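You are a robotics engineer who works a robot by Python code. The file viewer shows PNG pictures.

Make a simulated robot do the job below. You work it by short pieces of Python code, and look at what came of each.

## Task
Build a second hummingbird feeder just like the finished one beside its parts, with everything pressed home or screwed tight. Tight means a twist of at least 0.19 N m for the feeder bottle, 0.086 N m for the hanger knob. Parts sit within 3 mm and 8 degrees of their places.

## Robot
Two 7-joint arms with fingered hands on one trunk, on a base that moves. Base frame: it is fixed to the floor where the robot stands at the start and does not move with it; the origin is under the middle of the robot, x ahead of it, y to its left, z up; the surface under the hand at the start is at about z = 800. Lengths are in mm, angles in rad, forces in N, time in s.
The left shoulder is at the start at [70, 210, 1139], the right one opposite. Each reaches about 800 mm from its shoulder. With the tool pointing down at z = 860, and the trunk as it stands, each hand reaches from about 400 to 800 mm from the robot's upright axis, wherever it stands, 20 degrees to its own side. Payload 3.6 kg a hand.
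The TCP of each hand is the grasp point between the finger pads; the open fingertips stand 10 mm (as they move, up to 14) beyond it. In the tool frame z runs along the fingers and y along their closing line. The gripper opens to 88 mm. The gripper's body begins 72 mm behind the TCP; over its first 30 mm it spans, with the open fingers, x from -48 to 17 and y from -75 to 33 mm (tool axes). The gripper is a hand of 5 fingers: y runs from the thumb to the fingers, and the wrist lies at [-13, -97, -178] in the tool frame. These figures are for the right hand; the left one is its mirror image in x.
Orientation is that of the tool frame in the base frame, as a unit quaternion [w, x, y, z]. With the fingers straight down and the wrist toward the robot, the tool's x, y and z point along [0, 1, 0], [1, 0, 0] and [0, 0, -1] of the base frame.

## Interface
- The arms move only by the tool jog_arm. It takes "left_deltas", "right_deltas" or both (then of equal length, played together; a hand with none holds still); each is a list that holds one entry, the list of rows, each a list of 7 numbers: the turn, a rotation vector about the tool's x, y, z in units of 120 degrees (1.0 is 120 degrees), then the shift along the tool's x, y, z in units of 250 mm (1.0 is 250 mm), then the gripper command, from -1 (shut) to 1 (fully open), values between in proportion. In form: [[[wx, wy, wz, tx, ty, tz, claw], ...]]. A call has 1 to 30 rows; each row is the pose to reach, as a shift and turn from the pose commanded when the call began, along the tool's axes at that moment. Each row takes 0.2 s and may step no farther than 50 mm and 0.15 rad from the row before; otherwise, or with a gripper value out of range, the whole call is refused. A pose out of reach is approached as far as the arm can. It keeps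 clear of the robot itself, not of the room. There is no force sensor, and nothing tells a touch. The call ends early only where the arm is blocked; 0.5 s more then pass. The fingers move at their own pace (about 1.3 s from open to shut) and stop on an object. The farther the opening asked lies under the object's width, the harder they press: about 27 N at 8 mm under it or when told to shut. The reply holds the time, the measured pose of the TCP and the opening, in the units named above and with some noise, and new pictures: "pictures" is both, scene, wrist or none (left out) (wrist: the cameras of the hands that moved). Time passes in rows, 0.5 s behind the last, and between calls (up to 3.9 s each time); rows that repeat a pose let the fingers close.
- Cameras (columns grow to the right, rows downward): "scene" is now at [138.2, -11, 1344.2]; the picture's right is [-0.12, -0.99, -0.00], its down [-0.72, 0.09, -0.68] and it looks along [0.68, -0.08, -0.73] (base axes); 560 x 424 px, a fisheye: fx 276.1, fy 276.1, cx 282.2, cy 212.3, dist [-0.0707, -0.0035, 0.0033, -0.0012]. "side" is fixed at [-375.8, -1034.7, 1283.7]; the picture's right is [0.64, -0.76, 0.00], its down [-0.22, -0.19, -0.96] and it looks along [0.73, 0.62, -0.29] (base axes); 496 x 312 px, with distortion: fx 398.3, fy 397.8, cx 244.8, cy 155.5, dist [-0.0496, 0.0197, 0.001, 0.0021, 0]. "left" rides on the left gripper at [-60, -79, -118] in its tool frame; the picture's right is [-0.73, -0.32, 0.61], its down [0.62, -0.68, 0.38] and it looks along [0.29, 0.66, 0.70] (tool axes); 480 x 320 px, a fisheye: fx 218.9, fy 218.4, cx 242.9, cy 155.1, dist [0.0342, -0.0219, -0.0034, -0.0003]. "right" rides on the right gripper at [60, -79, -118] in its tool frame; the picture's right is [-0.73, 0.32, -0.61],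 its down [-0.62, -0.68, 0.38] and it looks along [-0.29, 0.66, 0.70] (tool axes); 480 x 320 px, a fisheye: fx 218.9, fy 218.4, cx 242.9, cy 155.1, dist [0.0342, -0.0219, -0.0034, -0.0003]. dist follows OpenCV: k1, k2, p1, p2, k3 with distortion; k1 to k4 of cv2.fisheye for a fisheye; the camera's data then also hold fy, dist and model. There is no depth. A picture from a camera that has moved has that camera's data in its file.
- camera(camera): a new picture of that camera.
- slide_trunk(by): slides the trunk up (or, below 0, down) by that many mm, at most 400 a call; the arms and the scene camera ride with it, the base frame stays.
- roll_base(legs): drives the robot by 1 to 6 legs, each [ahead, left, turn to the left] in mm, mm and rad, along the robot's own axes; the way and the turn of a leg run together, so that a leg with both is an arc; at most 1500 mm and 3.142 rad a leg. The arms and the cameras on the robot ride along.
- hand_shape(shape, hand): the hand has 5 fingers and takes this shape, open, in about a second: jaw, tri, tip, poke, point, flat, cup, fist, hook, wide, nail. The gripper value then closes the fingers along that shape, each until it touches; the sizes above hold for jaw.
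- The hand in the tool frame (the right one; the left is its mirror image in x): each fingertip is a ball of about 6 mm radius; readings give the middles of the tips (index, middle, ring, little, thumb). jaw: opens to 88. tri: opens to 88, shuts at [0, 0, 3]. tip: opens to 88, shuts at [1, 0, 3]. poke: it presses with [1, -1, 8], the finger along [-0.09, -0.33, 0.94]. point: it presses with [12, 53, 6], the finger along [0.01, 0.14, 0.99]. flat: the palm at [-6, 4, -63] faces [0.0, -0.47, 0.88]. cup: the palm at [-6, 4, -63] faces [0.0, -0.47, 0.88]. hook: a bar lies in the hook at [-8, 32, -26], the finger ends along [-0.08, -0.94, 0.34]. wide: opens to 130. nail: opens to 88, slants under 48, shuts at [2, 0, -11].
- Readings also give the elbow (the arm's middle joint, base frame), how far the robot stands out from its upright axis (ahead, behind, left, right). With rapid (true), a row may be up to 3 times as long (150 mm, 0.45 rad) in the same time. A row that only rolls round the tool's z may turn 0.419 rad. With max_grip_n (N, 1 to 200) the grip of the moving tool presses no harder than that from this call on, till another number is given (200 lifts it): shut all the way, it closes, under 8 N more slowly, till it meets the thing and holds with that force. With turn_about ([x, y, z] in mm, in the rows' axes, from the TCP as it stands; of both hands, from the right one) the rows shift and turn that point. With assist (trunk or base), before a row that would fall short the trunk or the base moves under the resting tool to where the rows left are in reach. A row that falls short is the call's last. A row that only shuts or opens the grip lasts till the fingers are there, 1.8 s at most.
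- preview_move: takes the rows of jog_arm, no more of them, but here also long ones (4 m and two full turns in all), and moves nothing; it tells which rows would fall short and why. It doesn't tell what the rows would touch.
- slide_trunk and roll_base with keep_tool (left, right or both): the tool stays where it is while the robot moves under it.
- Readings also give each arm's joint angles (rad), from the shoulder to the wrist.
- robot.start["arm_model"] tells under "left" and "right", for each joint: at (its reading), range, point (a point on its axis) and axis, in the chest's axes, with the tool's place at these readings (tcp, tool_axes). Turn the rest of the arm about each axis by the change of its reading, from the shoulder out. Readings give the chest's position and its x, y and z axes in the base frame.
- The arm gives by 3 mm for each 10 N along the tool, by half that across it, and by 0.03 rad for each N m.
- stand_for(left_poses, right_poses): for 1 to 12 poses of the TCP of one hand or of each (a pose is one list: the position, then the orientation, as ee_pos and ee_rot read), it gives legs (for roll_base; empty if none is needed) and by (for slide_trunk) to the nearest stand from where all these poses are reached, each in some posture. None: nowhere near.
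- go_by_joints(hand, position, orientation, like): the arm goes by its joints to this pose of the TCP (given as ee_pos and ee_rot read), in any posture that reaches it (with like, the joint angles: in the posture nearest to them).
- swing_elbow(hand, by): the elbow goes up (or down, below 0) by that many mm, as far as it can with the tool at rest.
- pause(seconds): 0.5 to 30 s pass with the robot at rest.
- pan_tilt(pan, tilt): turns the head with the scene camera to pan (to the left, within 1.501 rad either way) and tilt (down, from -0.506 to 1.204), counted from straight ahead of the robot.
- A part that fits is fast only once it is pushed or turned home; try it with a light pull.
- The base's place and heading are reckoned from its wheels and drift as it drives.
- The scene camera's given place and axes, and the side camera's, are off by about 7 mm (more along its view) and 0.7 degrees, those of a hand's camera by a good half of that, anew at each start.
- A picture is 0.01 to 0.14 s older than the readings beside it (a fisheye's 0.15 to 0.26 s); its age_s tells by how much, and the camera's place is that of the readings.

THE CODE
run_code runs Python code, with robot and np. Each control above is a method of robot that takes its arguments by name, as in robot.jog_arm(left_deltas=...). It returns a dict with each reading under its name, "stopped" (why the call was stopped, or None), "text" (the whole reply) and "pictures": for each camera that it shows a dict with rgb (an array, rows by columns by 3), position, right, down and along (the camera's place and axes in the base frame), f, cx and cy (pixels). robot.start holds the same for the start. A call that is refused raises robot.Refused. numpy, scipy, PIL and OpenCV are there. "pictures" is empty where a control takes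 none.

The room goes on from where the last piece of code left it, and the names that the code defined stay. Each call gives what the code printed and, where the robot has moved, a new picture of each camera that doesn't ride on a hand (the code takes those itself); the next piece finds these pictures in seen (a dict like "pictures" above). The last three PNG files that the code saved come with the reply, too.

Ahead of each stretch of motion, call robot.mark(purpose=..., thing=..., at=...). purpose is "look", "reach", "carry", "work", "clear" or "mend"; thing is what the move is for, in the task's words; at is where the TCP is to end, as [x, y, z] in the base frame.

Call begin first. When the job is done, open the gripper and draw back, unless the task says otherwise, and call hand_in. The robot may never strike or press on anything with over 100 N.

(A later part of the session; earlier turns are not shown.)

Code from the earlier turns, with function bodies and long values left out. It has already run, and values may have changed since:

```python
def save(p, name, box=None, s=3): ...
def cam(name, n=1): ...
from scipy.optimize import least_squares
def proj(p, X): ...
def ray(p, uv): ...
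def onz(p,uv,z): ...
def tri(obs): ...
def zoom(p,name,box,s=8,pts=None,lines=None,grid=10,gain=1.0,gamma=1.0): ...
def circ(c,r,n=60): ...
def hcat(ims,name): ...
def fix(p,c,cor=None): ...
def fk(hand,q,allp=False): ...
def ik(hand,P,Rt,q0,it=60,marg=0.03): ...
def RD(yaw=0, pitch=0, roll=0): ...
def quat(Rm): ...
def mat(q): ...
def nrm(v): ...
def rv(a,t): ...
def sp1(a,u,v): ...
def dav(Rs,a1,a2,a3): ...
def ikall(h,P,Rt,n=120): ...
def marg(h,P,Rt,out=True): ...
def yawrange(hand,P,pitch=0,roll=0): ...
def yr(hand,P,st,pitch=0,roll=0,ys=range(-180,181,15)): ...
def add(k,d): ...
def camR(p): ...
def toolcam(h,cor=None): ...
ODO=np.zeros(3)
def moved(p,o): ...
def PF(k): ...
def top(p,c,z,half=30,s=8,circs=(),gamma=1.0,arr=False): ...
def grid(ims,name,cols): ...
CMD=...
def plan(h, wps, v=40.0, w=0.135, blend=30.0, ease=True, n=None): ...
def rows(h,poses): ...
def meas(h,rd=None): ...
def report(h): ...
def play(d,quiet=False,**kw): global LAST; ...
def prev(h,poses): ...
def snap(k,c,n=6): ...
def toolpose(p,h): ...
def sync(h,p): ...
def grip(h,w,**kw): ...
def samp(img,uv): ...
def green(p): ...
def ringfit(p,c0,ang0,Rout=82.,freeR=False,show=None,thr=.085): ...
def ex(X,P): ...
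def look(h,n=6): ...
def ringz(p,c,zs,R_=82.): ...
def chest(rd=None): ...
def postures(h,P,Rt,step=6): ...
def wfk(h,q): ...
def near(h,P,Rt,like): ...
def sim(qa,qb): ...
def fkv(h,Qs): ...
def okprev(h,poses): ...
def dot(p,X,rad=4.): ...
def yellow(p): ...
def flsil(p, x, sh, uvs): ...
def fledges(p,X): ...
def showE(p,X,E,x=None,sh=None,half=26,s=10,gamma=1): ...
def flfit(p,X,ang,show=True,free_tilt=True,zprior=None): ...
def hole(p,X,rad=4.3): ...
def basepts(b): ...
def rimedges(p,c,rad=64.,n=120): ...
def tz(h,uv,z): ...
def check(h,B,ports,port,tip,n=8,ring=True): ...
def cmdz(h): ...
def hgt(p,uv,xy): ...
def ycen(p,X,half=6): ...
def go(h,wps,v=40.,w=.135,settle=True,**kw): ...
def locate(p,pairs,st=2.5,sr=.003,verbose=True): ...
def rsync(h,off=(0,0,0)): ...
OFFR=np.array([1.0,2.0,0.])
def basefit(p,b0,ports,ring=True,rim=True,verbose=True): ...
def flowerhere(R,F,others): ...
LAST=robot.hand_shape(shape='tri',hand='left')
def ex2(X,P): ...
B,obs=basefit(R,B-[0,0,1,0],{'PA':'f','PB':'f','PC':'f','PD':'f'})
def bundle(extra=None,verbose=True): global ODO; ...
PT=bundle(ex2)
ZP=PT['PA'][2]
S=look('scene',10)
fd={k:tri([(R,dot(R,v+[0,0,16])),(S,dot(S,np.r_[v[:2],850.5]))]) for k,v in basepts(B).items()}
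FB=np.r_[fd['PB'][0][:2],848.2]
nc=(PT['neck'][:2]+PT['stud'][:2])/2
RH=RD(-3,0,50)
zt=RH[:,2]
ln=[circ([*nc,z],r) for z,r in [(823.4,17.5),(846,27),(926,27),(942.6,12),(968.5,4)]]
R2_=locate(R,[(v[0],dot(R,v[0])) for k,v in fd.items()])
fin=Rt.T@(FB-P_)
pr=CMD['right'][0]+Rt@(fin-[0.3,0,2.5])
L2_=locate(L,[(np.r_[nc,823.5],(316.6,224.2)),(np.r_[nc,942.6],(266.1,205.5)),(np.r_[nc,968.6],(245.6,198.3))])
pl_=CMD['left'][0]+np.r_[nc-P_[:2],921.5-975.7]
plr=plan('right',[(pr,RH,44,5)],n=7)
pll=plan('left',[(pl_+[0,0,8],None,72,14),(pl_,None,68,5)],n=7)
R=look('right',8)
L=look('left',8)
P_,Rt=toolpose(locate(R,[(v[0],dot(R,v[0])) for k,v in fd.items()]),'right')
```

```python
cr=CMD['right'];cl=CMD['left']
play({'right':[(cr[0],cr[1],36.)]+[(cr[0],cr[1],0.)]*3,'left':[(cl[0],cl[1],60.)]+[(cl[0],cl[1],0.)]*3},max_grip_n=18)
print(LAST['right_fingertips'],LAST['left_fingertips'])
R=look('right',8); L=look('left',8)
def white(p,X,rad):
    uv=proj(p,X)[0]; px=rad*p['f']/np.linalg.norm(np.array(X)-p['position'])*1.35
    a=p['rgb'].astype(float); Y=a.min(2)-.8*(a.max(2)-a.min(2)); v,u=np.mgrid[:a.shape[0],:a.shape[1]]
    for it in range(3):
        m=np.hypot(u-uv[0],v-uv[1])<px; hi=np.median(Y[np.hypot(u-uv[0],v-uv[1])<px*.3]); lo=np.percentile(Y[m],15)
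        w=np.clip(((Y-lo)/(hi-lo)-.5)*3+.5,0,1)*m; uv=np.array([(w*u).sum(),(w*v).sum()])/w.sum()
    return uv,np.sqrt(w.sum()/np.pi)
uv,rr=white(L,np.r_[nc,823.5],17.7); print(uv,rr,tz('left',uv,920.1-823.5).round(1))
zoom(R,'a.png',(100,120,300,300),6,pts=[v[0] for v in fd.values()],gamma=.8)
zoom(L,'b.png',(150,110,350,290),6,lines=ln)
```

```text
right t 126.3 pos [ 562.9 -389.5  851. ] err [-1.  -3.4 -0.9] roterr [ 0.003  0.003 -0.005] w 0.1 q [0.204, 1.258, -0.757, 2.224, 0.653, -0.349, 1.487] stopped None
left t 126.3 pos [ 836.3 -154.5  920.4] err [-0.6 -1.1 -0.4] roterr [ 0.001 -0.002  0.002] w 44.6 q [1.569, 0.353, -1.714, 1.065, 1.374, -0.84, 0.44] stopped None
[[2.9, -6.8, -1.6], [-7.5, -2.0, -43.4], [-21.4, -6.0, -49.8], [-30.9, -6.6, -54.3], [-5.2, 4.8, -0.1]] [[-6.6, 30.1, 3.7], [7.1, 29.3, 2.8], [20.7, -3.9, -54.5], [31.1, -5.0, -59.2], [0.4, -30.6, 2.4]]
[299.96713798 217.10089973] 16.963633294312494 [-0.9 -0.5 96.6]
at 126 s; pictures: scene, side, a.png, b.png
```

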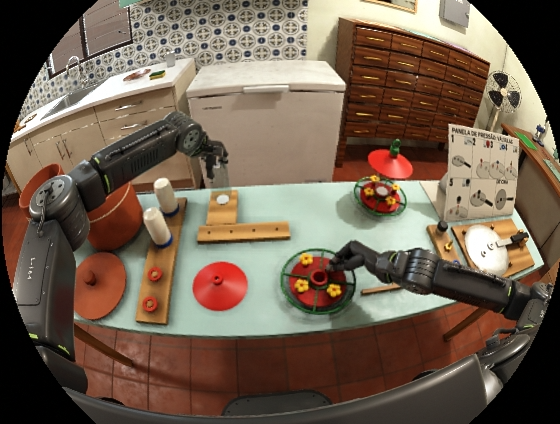

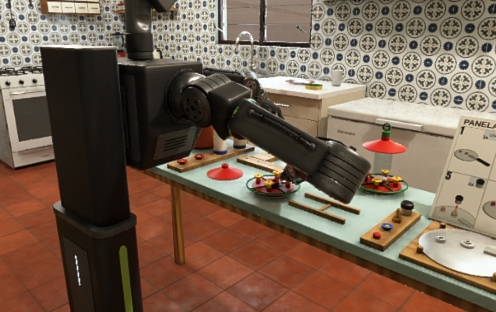

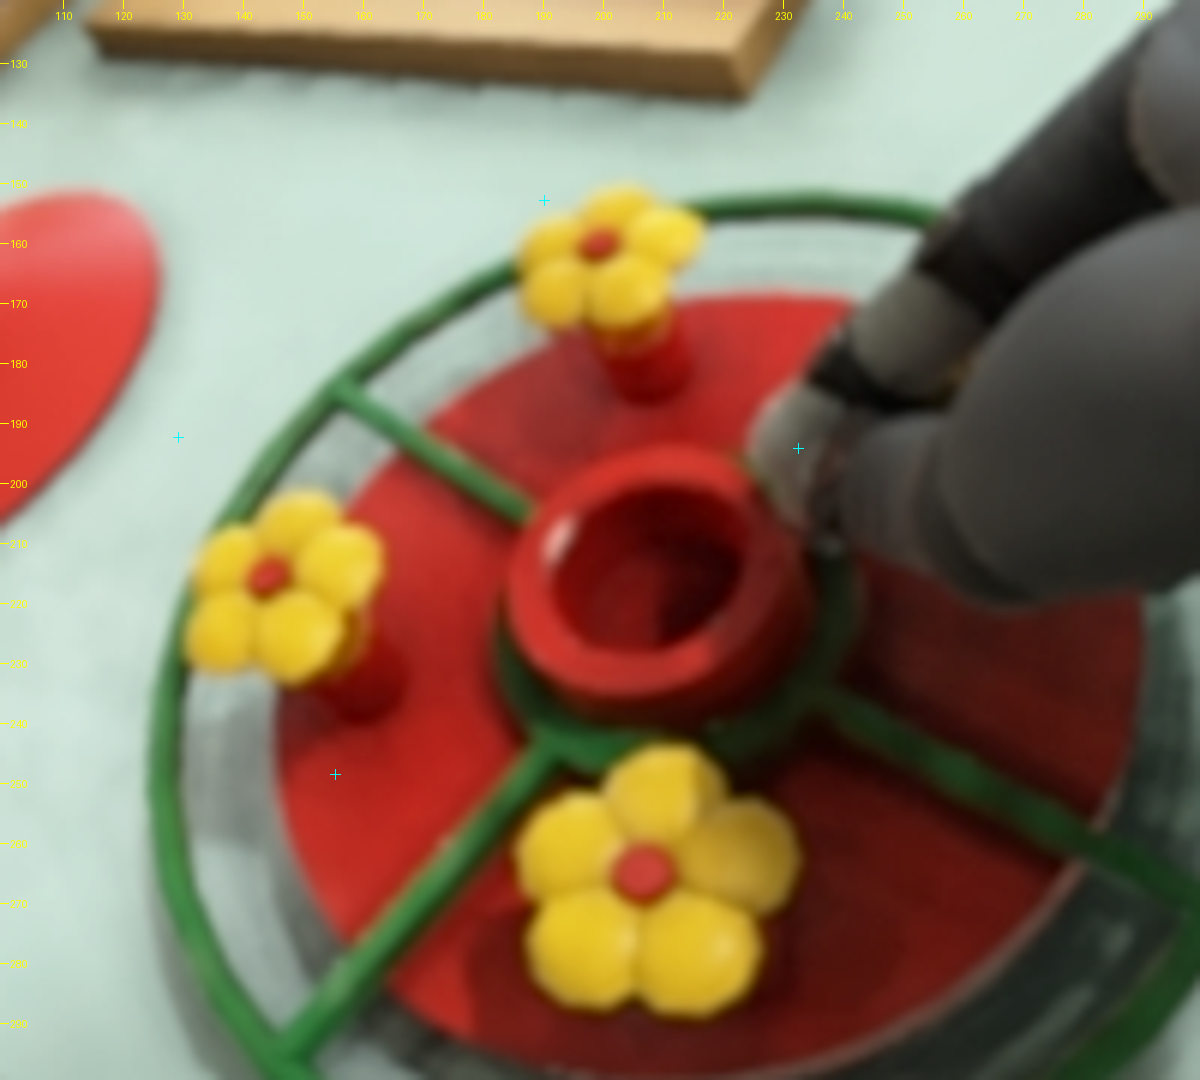

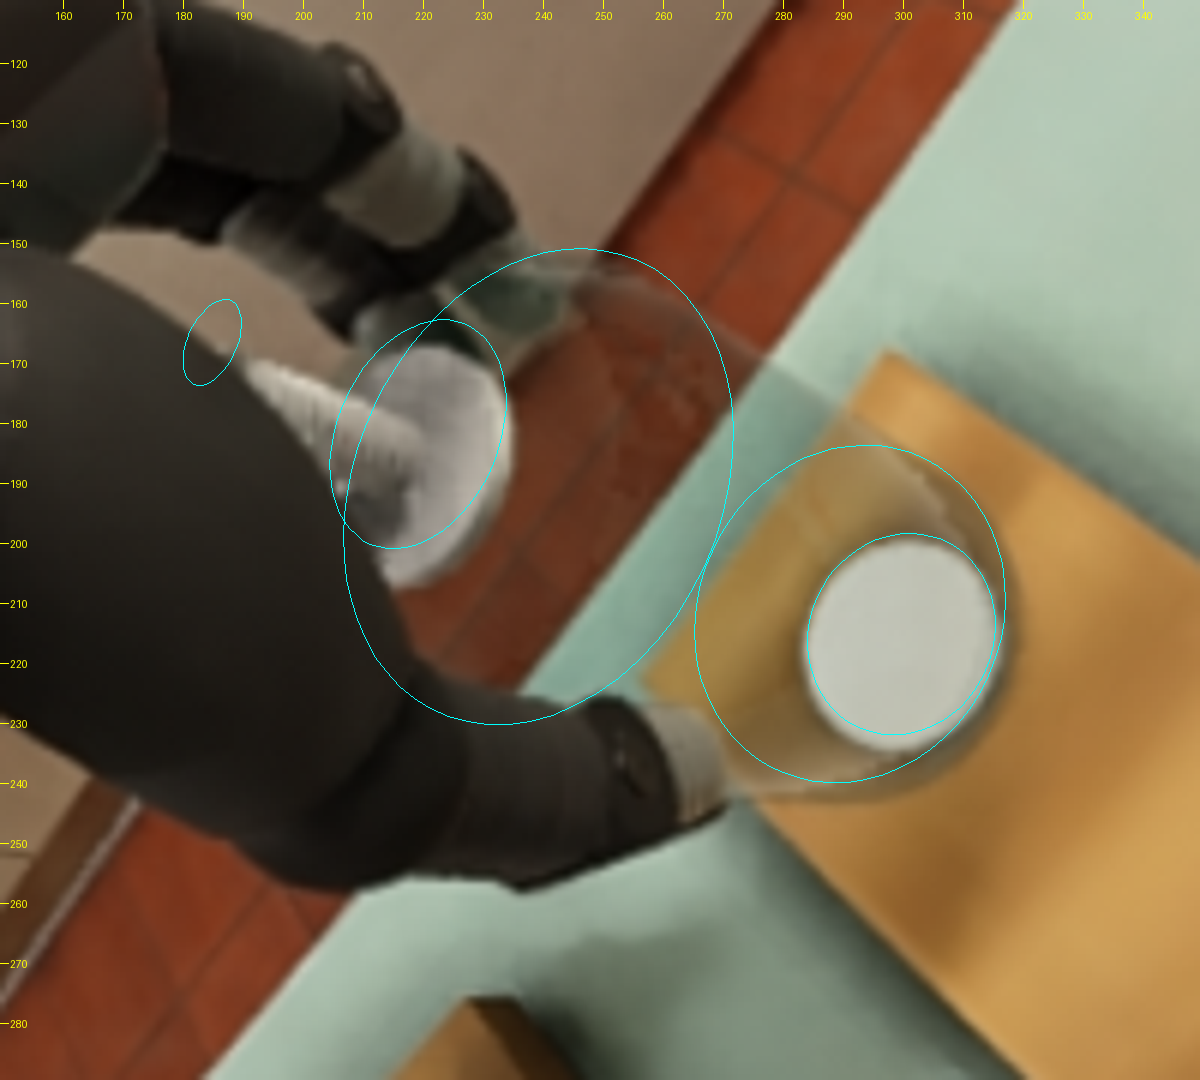

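```python
S=look('scene',16); D=moved(look('side',16),ODO); R=look('right',10)
d3={'PA':onz(R,dot(R,onz(R,(199.3,160.2),850.5)),850.5),'PD':onz(R,dot(R,onz(R,(144.2,215.7),850.5)),850.5),'PC':onz(R,dot(R,onz(R,(206.3,265),850.5)),850.5)};print(d3)
cc=(d3['PA']+d3['PC'])/2; an=np.arctan2(*(d3['PA']-d3['PC'])[1::-1]); print(cc,np.degrees(an))
B,obs=basefit(R,[cc[0],cc[1],ZP,an],{'PA':'f','PC':'f','PD':'f'})
FBn=basepts(B)['PB']+[0,0,13.8]; P_,Rt=toolpose(R,'right'); print(FBn.round(1),'in tool',(Rt.T@(FBn-P_)).round(1))
zoom(S,'a.png',(275,230,385,320),11,gamma=.6,pts=[v+[0,0,16] for v in basepts(B).values()])
zoom(D,'b.png',(238,150,318,205),14,gamma=.6,pts=[v+[0,0,16] for v in basepts(B).values()])
zoom(R,'c.png',(110,110,340,320),6,gamma=.6,pts=[v+[0,0,16] for v in basepts(B).values()])
```

```text
{'PA': array([ 595.34634623, -343.96649926,  850.5       ]), 'PD': array([ 531.29254343, -322.2684459 ,  850.5       ]), 'PC': array([ 509.24034934, -386.50440654,  850.5       ])}
[ 552.29334779 -365.2354529   850.5       ] 26.290198212591257
ring c [ 553.5 -364.9  822.4] tilt [0.1 0.2] ang 70.6 R 82.9 n 77 rms 0.35
base [ 552.8 -364.6  833.1] ang 26.2 sd [0.27 0.31 0.35] rim n 44 cost 12.0 res [ 0.1  0.3 -0.1 -0.3  0.1  0.3]
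[ 574.1 -407.8  846.9] in tool [-14.   11.5 -12.5]
at 126 s; pictures: a.png, b.png, c.png
```

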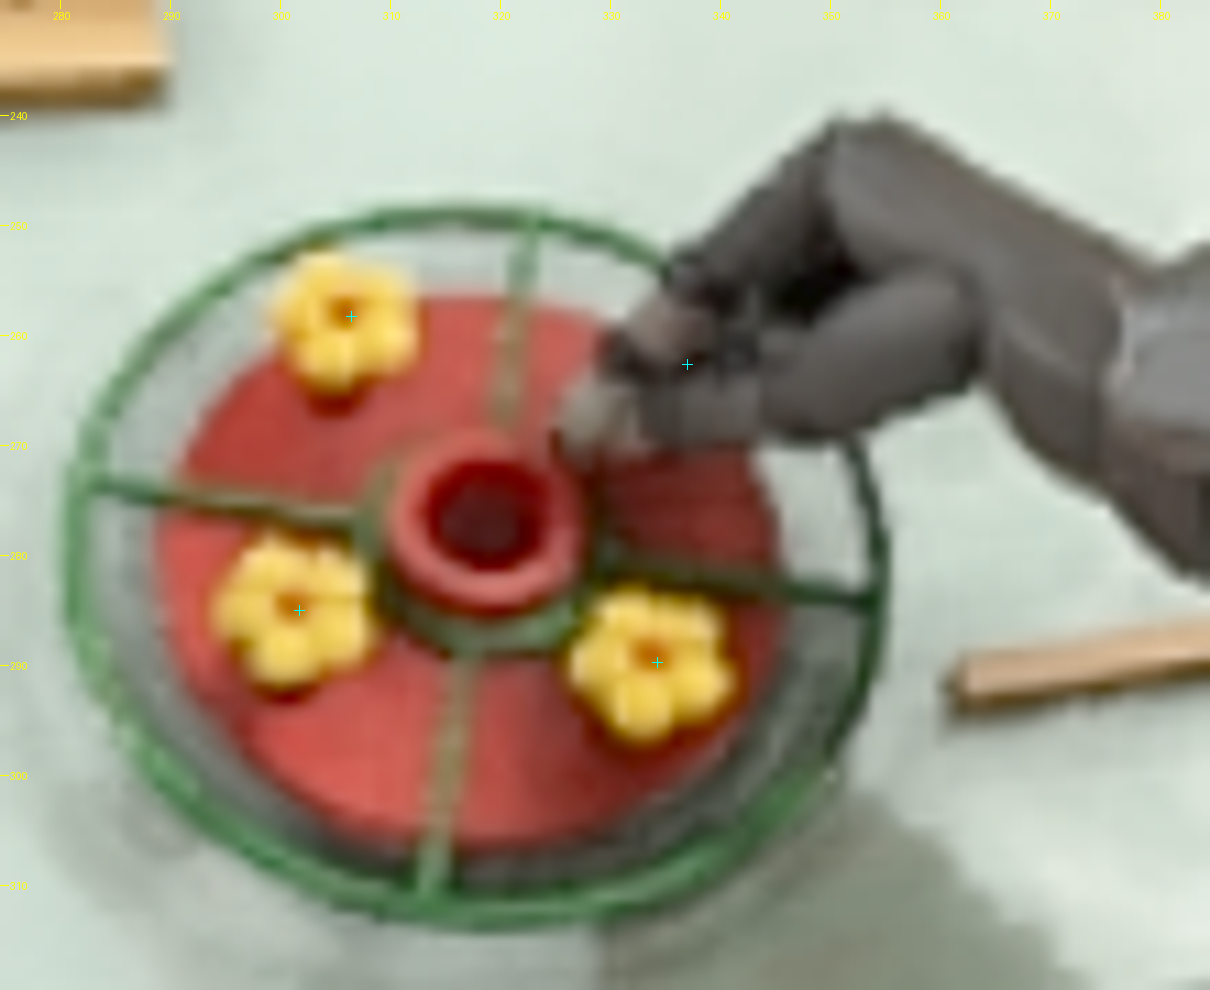

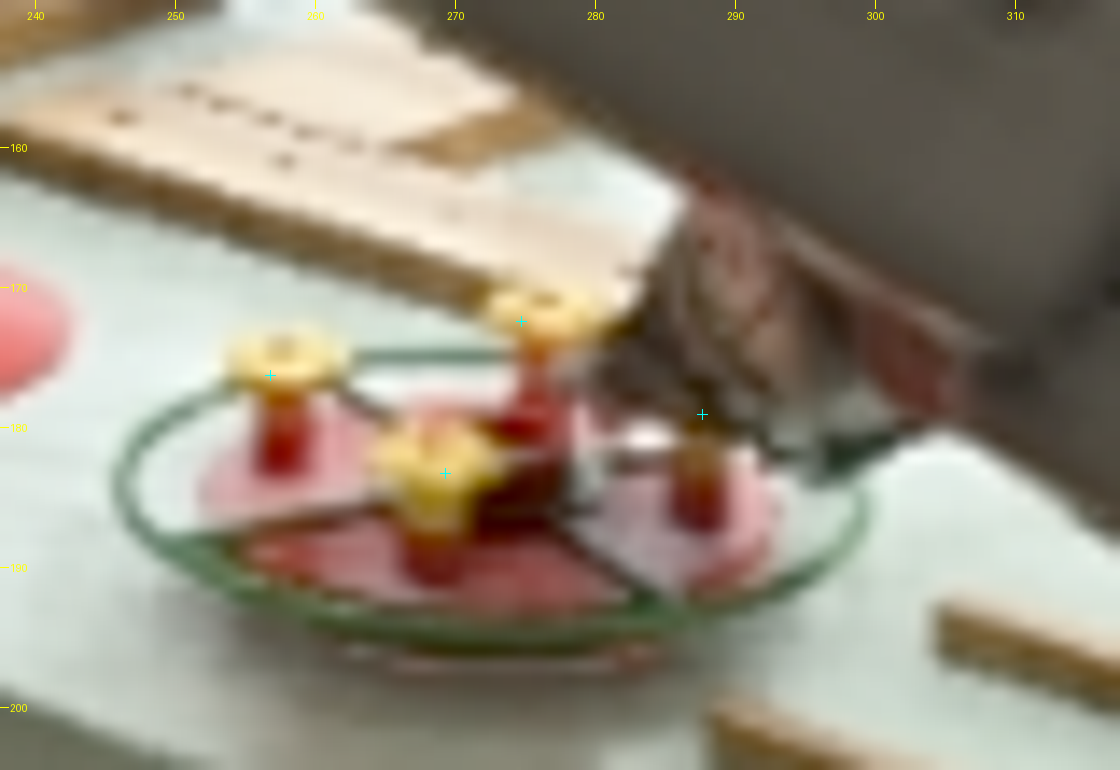

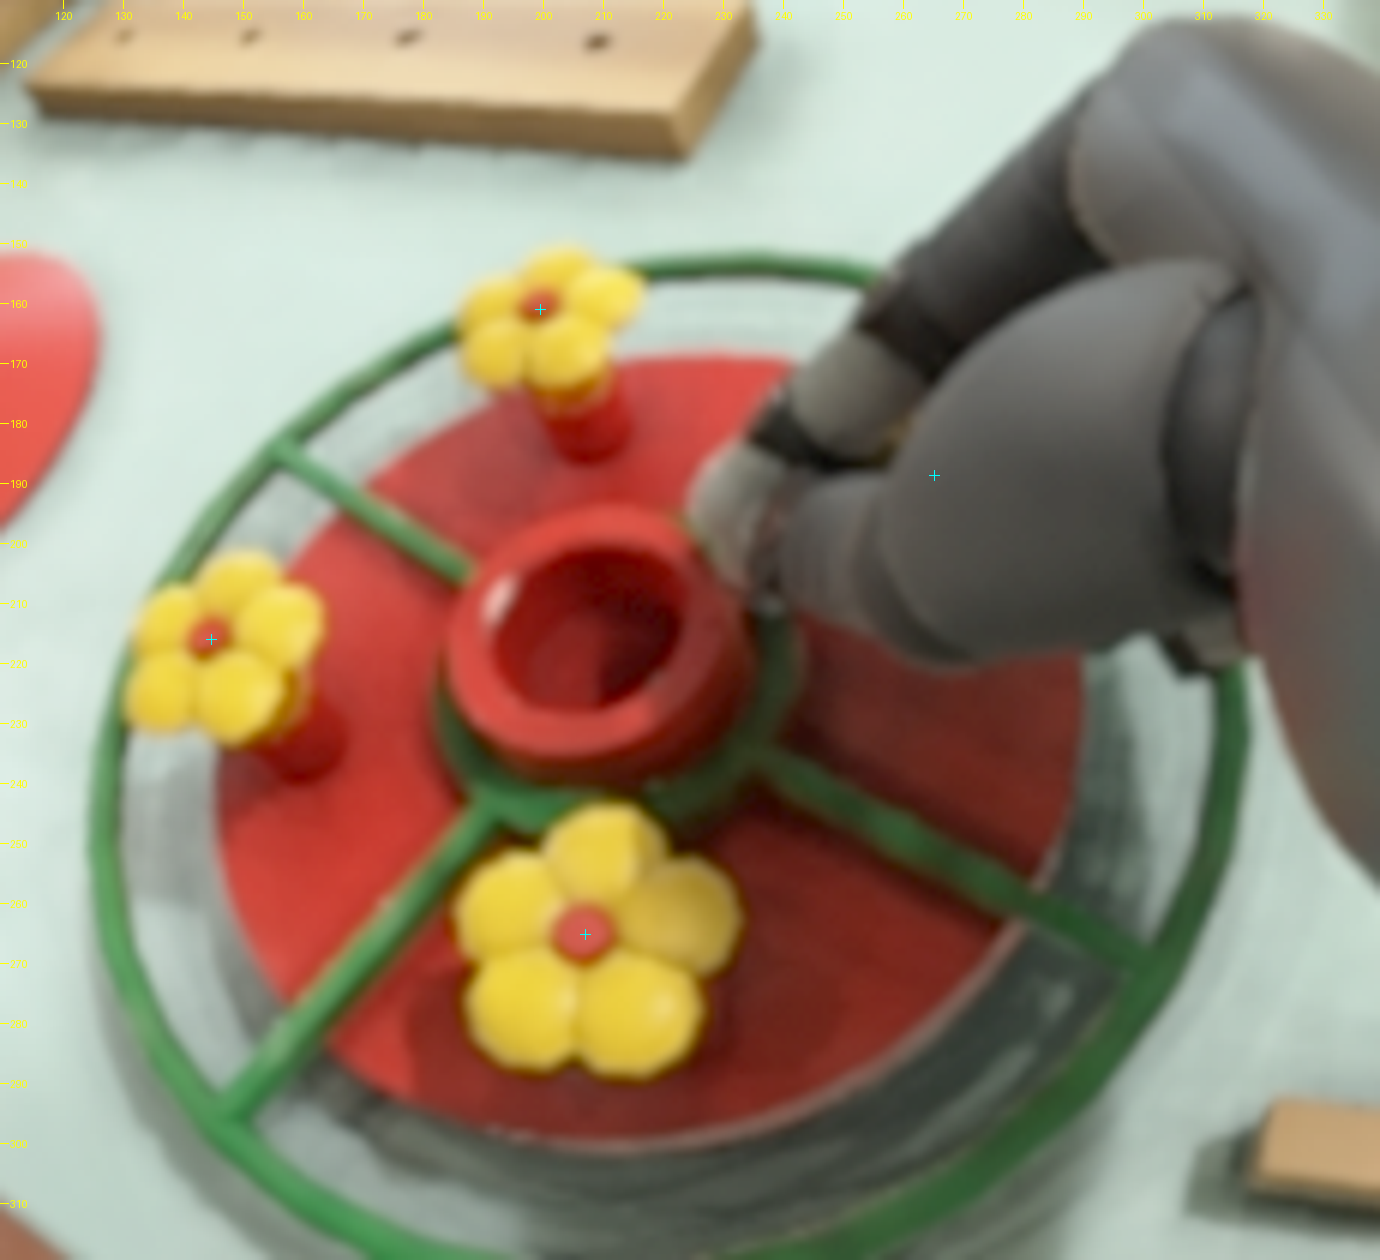

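```python
c,Rc=chest()
def best(h,P,Rt):
    Q,mg,E=ikall(h,Rc.T@(np.array(P,float)-c),Rc.T@Rt,180)
    ok=(Q[:,1]<1.45)&(np.abs(Q[:,6])<2.3) if len(Q) else []
    if not len(Q) or not ok.any(): return None
    i=np.where(ok)[0][mg[ok].argmax()]; return Q[i].round(2),round(mg[i],2),(Rc@E[i]+c).round()
for y in(45,60,75,90):
    for pt in(35,50): print(y,pt,best('right',FBn+[0,0,10],RD(y,pt)))
for y in range(-10,-170,-15): print(y,best('left',[553,-365,940],RD(y)))
```

```text
45 35 (array([ 1.41,  1.35, -2.13,  2.18,  1.79,  0.29, -0.63]), np.float64(0.33), array([ 300., -733., 1109.]))
45 50 (array([ 1.23,  1.31, -2.1 ,  2.07,  1.34,  0.65, -0.29]), np.float64(0.44), array([ 305., -728., 1091.]))
60 35 (array([ 1.31,  1.33, -1.95,  2.03,  0.36,  0.31,  0.74]), np.float64(0.49), array([ 305., -730., 1104.]))
60 50 (array([ 1.16,  1.29, -1.94,  1.91,  0.71,  0.65,  0.34]), np.float64(0.61), array([ 310., -726., 1085.]))
75 35 (array([ 1.26,  1.26, -1.83,  1.85, -0.1 ,  0.61,  1.13]), np.float64(0.67), array([ 326., -721., 1095.]))
75 50 (array([ 0.7 ,  1.21, -1.28,  1.71,  0.01,  0.83,  0.96]), np.float64(0.58), array([ 306., -715., 1041.]))
90 35 (array([ 1.42,  1.12, -1.99,  1.66, -0.11,  0.91,  1.11]), np.float64(0.51), array([ 367., -703., 1103.]))
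90 50 (array([ 1.04,  1.09, -1.63,  1.5 , -0.02,  1.13,  0.99]), np.float64(0.29), array([ 356., -697., 1053.]))
-10 (array([ 2.06, -0.14, -2.01,  1.86, -1.91,  1.13, -1.17]), np.float64(0.26), array([ 483.,  -86., 1268.]))
-25 (array([ 1.98, -0.03, -1.97,  1.91, -2.03,  1.04, -1.42]), np.float64(0.37), array([ 497.,  -54., 1251.]))
-40 (array([ 1.9 ,  0.07, -1.93,  1.93, -2.06,  0.93, -1.72]), np.float64(0.47), array([ 507.,  -23., 1230.]))
-55 (array([ 1.79,  0.16, -1.84,  1.9 ,  1.14, -0.86,  1.02]), np.float64(0.56), array([ 514.,    3., 1197.]))
-70 (array([ 1.69,  0.21, -1.76,  1.85,  1.31, -0.8 ,  0.56]), np.float64(0.61), array([ 516.,   18., 1171.]))
-85 (array([ 1.65,  0.21, -1.73,  1.76,  1.58, -0.78,  0.07]), np.float64(0.62), array([ 517.,   19., 1160.]))
-100 (array([ 1.64,  0.19, -1.72,  1.65,  1.87, -0.82, -0.41]), np.float64(0.59), array([ 518.,   11., 1156.]))
-115 (array([ 1.69,  0.12, -1.79,  1.52,  2.19, -0.89, -0.86]), np.float64(0.52), array([ 518.,   -8., 1171.]))
-130 (array([ 1.8 ,  0.01, -1.95,  1.37, -0.6 ,  0.99,  1.84]), np.float64(0.42), array([ 514.,  -41., 1198.]))
-145 (array([ 1.89, -0.13, -2.13,  1.22, -0.31,  1.14,  1.45]), np.float64(0.27), array([ 503.,  -82., 1220.]))
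-160 (array([ 1.98, -0.31, -2.36,  1.06, -0.04,  1.33,  1.09]), np.float64(0.09), array([ 483., -132., 1233.]))
at 126 s; pictures: none, as the robot has not moved
```

```python
robot.mark(purpose='mend',thing='feeder base',at=[570,-432,905])
p0=CMD['right'][0]; RP=RD(70,42); l0=CMD['left'][0]
plr=plan('right',[(p0+[0,3,14],None,0,6),(p0+[0,0,34],None,20,14),([570,-432,905],RP,60)],v=30)
pll=plan('left',[(l0+[0,0,24],None,0,7),(l0+[0,0,68],None,0,14)])
print(len(plr),len(pll)); assert okprev('right',plr) and okprev('left',pll)
play({'right':plr,'left':pll})
LAST=robot.hand_shape(shape='poke',hand='right'); print(LAST['right_fingertips'],LAST['right_grip_width'],LAST['right_ee_pos'],LAST['clock']); CMD['right'][2]=88.
R=look('right',8); L=look('left',8); S=look('scene',12); D=moved(look('side',12),ODO)
zoom(R,'a.png',(0,0,480,320),3,pts=[v+[0,0,16] for v in basepts(B).values()],grid=20)
zoom(L,'b.png',(150,110,350,290),6)
```

```text
16 8
right t 130.4 pos [ 568.8 -433.1  904.1] err [-1.2 -1.1 -0.9] roterr [ 0.003  0.002 -0.001] w 60.9 q [1.545, 1.391, -2.108, 1.936, 0.173, 0.658, 0.951] stopped None
left t 130.4 pos [ 836.  -154.   988.7] err [-0.9 -0.6 -0.1] roterr [ 0.001 -0.002  0.002] w 44.6 q [1.677, 0.358, -1.674, 1.07, 1.449, -0.953, 0.401] stopped None
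[[0.6, 3.3, 2.7], [-7.9, -1.8, -36.6], [-21.7, -5.1, -42.8], [-32.1, -6.8, -46.5], [9.7, 2.0, -30.8]] 0.0 [569.0, -433.2, 903.9] 132.0
at 132 s; pictures: scene, side, a.png, b.png
```

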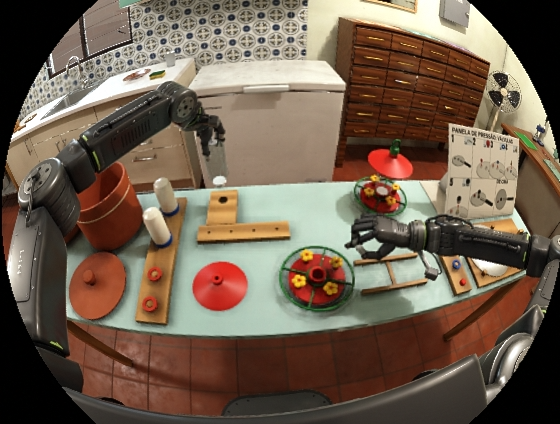

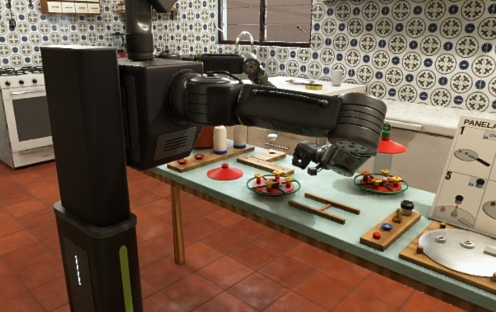

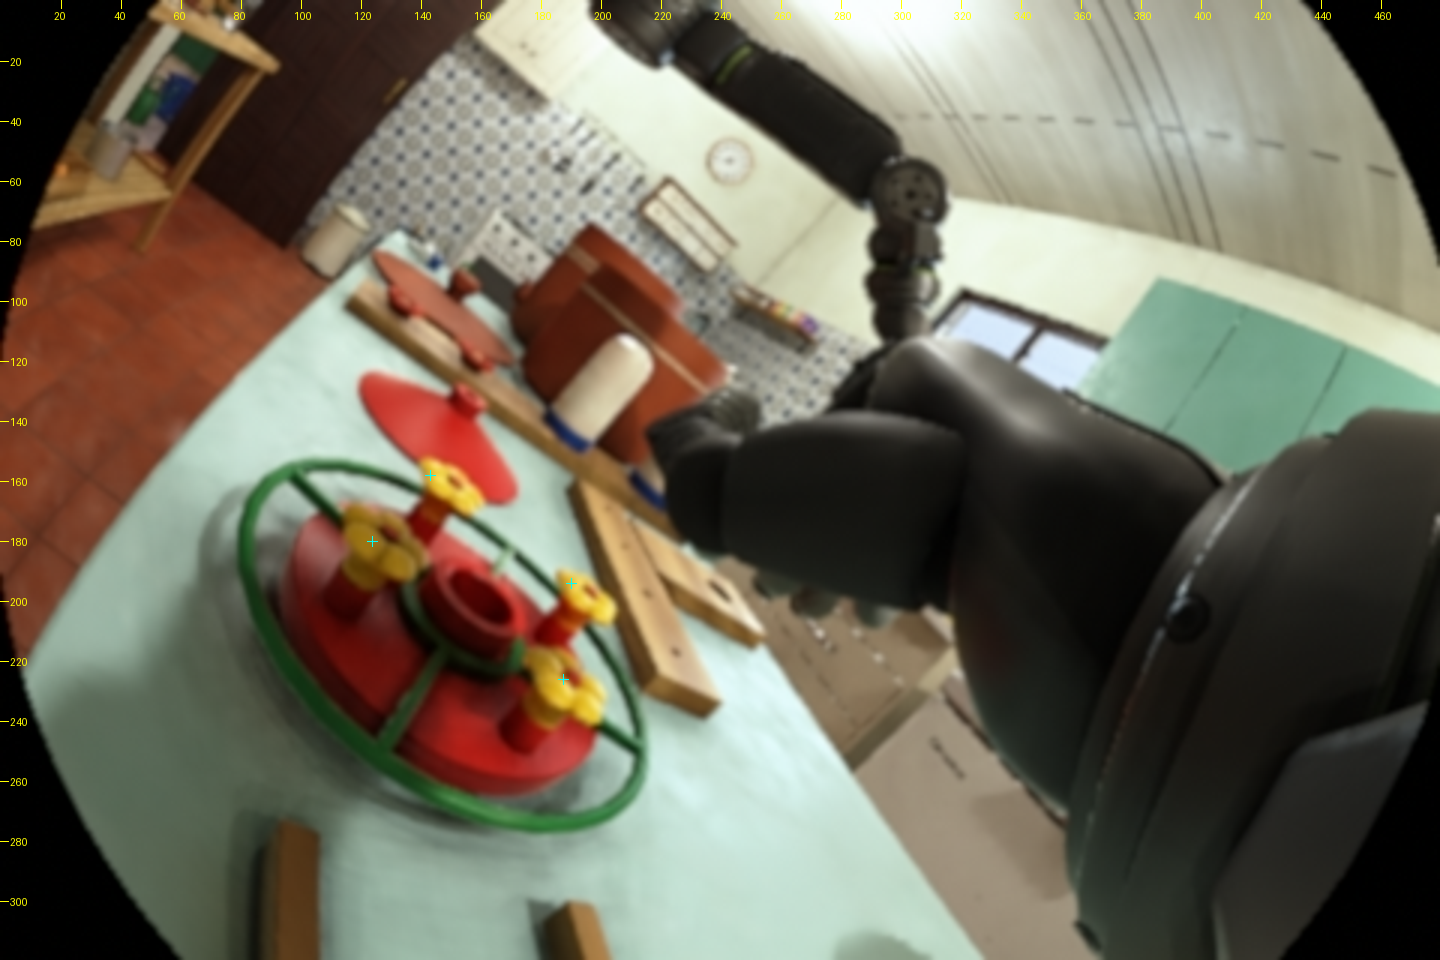

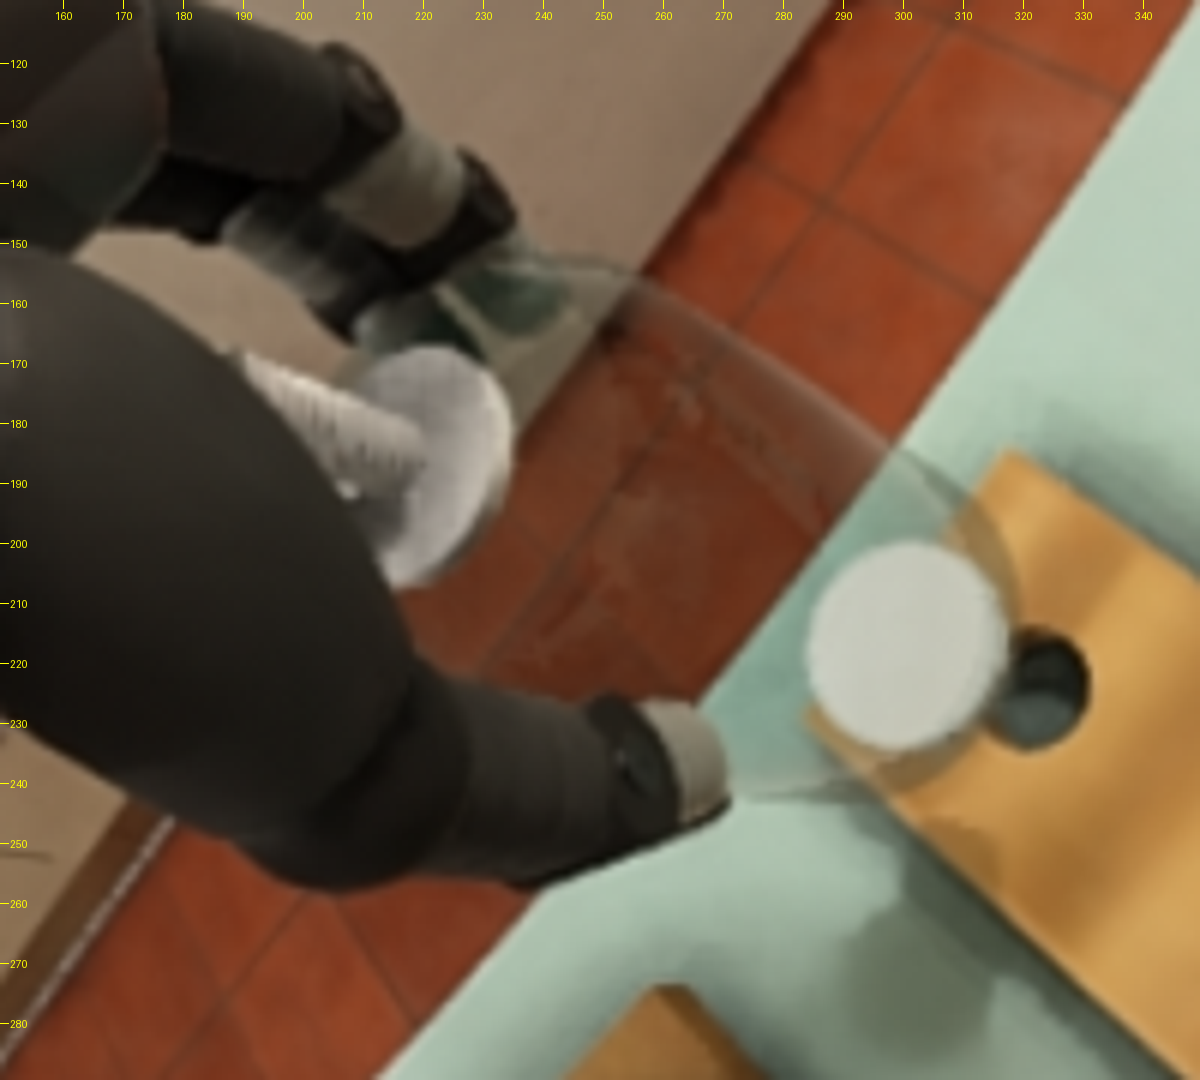

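```python
R=look('right',16); S=look('scene',16); D=moved(look('side',16),ODO); L=look('left',8)
PO={'PA':'f','PB':'f','PC':'f','PD':'f'}
ds={k:onz(S,dot(S,np.r_[v[:2],850.5],5),850.5) for k,v in basepts(B).items()}; print(ds)
cc=np.mean(list(ds.values()),0); an=np.arctan2(*(ds['PA']-ds['PC'])[1::-1]); B=np.array([cc[0],cc[1],ZP,an]); print(B,np.degrees(an))
R2_=locate(R,[(v+[0,0,15.9],dot(R,v+[0,0,15.9]+[1.5,0,2],5)) for k,v in basepts(B).items()])
ln=[circ(v+[0,0,dz],7) for v in basepts(B).values() for dz in(0,-13)]
zoom(R2_,'a.png',(90,140,220,270),11,gamma=.7,lines=ln)
P_,Rt=toolpose(L,'left'); uv,rr=white(L,P_+Rt@[0,0,96.6],17.7); col=tz('left',uv,96.6); print(uv,rr,col.round(1))
C=P_+Rt@col; print(C)
ln=[circ(C+[0,0,dz],r) for dz,r in((0,17.7),(-14,12),(-20,12))]
u0,v0=proj(S,C)[0].astype(int);u1,v1=proj(D,C)[0].astype(int)
hcat([zoom(S,None,(u0-18,v0-15,u0+18,v0+20),18,grid=5,lines=ln),zoom(D,None,(u1-15,v1-12,u1+15,v1+15),22,grid=5,lines=ln)],'b.png')
hcat([zoom(S,None,(u0-18,v0-15,u0+18,v0+20),18,grid=5),zoom(D,None,(u1-15,v1-12,u1+15,v1+15),22,grid=5)],'c.png')
```

```text
{'PA': array([ 584.1088854 , -339.13984094,  850.5       ]), 'PB': array([ 576.94114161, -406.39162662,  850.5       ]), 'PC': array([ 510.69438355, -396.52295217,  850.5       ]), 'PD': array([ 524.04808302, -324.68875176,  850.5       ])}
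[ 5.48948123e+02 -3.66685793e+02  8.34582693e+02  6.63440057e-01] 38.0123152129834
shift [-3.9 -1.2  2.5] turn [-0.0042  0.0003  0.0071] res [ -1.3 -10.    3.6   1.3   0.2  -6.5  -6.1   9.9]
[298.04495374 215.03190326] 18.75057317532875 [-0.2  2.6 96.6]
[ 837.77441713 -154.39718559  892.85914192]
at 132 s; pictures: a.png, b.png, c.png
```

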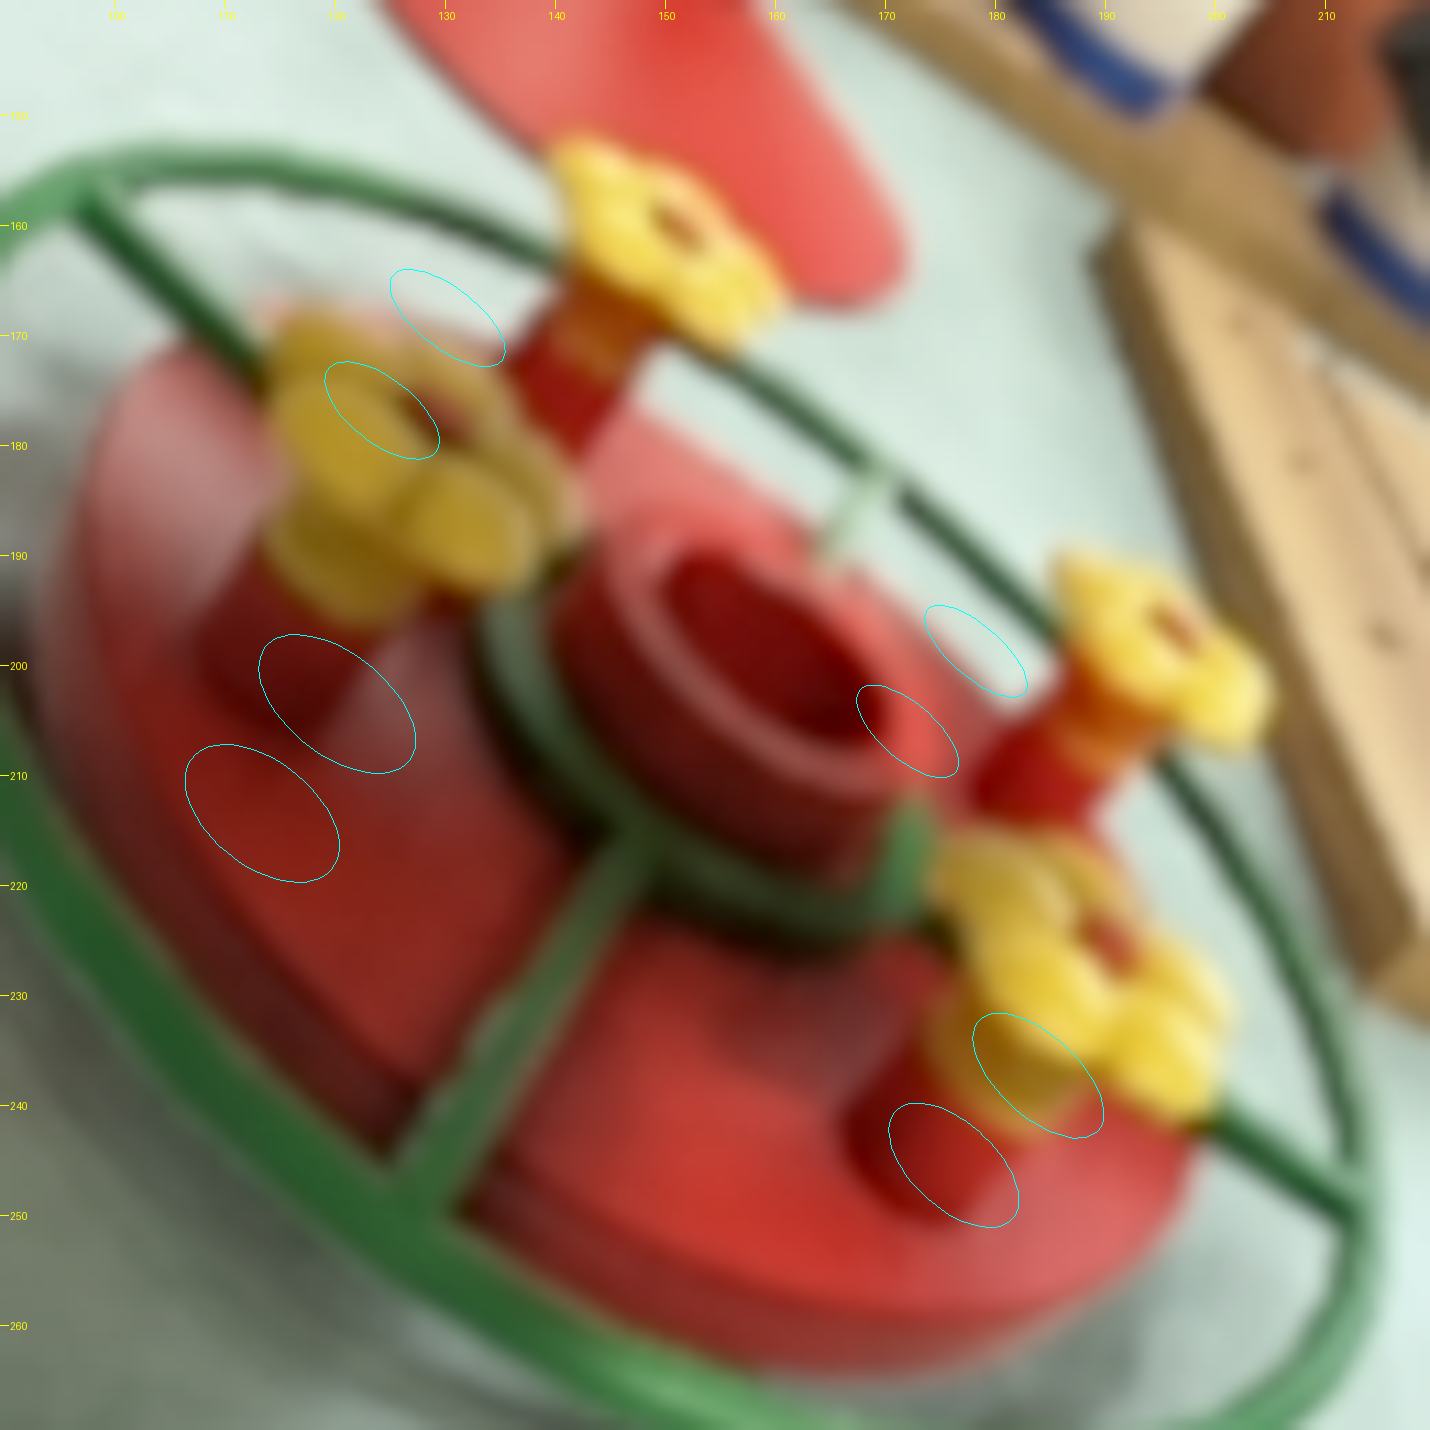

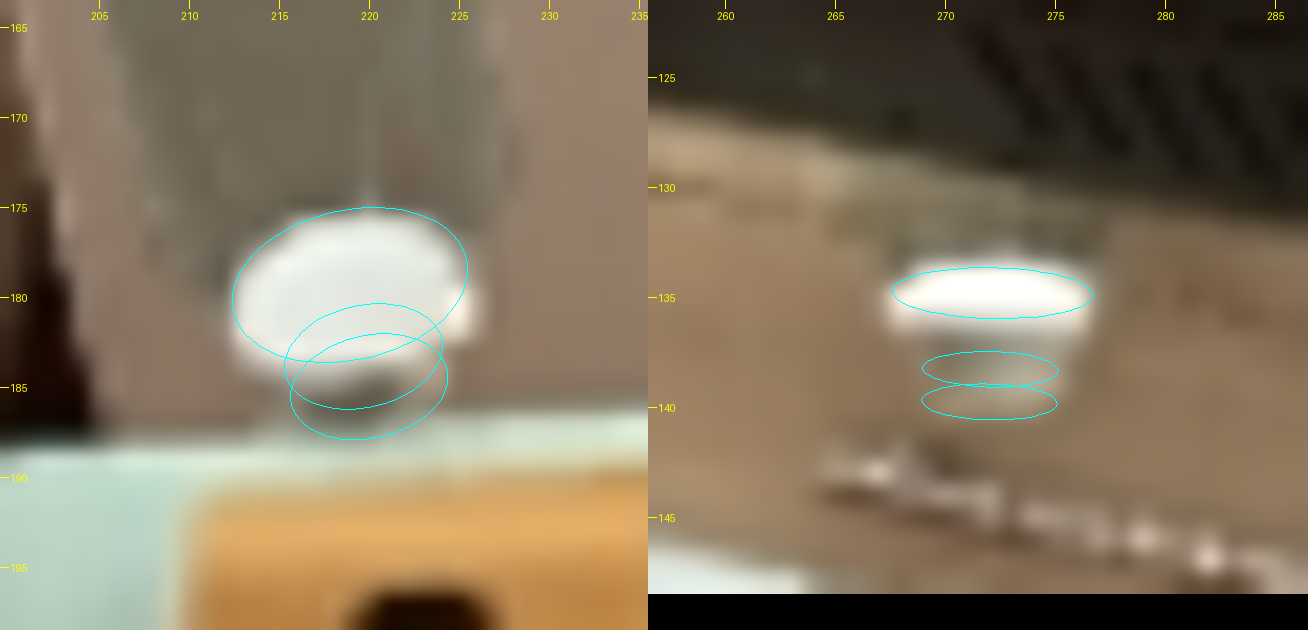

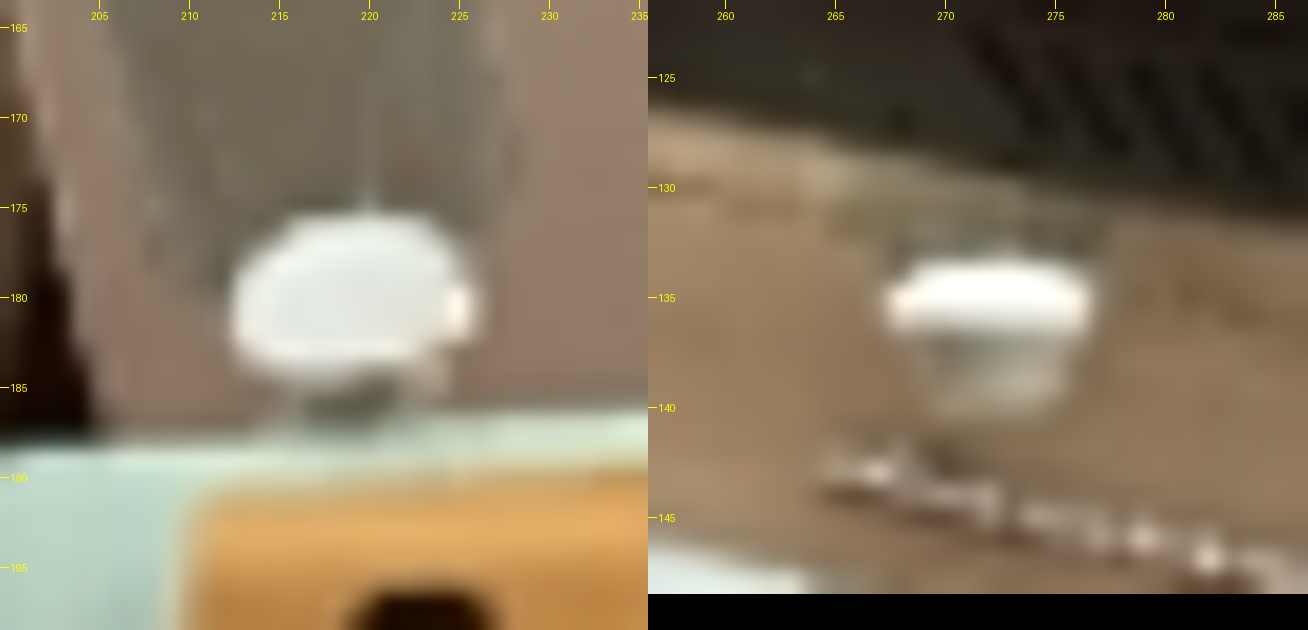

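```python
UV={'PD':(150.5,159.8),'PC':(128.2,177.6),'PA':(196.3,196.5),'PB':(189.7,225.6)}
s=least_squares(lambda b:np.concatenate([proj(R,basepts(b)[k]+[0,0,15.9])[0]-uv for k,uv in UV.items()]),[553,-365,ZP,.45],x_scale=[1,1,1,.02]); print(s.x.round(2),np.degrees(s.x[3]),s.fun.round(2))
B=s.x.copy()
ringfit(S,[B[0],B[1],823.6],np.degrees(B[3])+45,Rout=82.9,freeR=True)
uvS=hole(S,np.r_[B[:2],837.4],14); print('socket by scene',onz(S,uvS,837.4).round(1))
print('top disc',tz('left',(220.5,186.7),-22.5).round(1),'collar',tz('left',(300.3,216.8),96.6).round(1))
zoom(S,'a.png',(275,240,360,320),12,gamma=.7,pts=[np.r_[v[:2],850.5] for v in basepts(B).values()]+[np.r_[B[:2],837.4]])
ln=[circ(v+[0,0,dz],7) for v in basepts(B).values() for dz in(0,-13)]
zoom(R,'b.png',(90,140,220,270),9,gamma=.7,lines=ln)
```

```text
[ 5.5793e+02 -3.6384e+02  8.3516e+02  3.7000e-01] 21.086203931677122 [-0.09  0.03  0.1  -0.25 -0.32  0.3   0.22  0.01]
ring c [ 561.6 -363.2  823.6] tilt [0.4 0.2] ang 65.0 R 81.5 n 95 rms 0.22
socket by scene [ 559.1 -362.2  837.4]
top disc [ -1.7  -3.  -22.5] collar [-1.4 -0.4 96.6]
at 132 s; pictures: a.png, b.png
```

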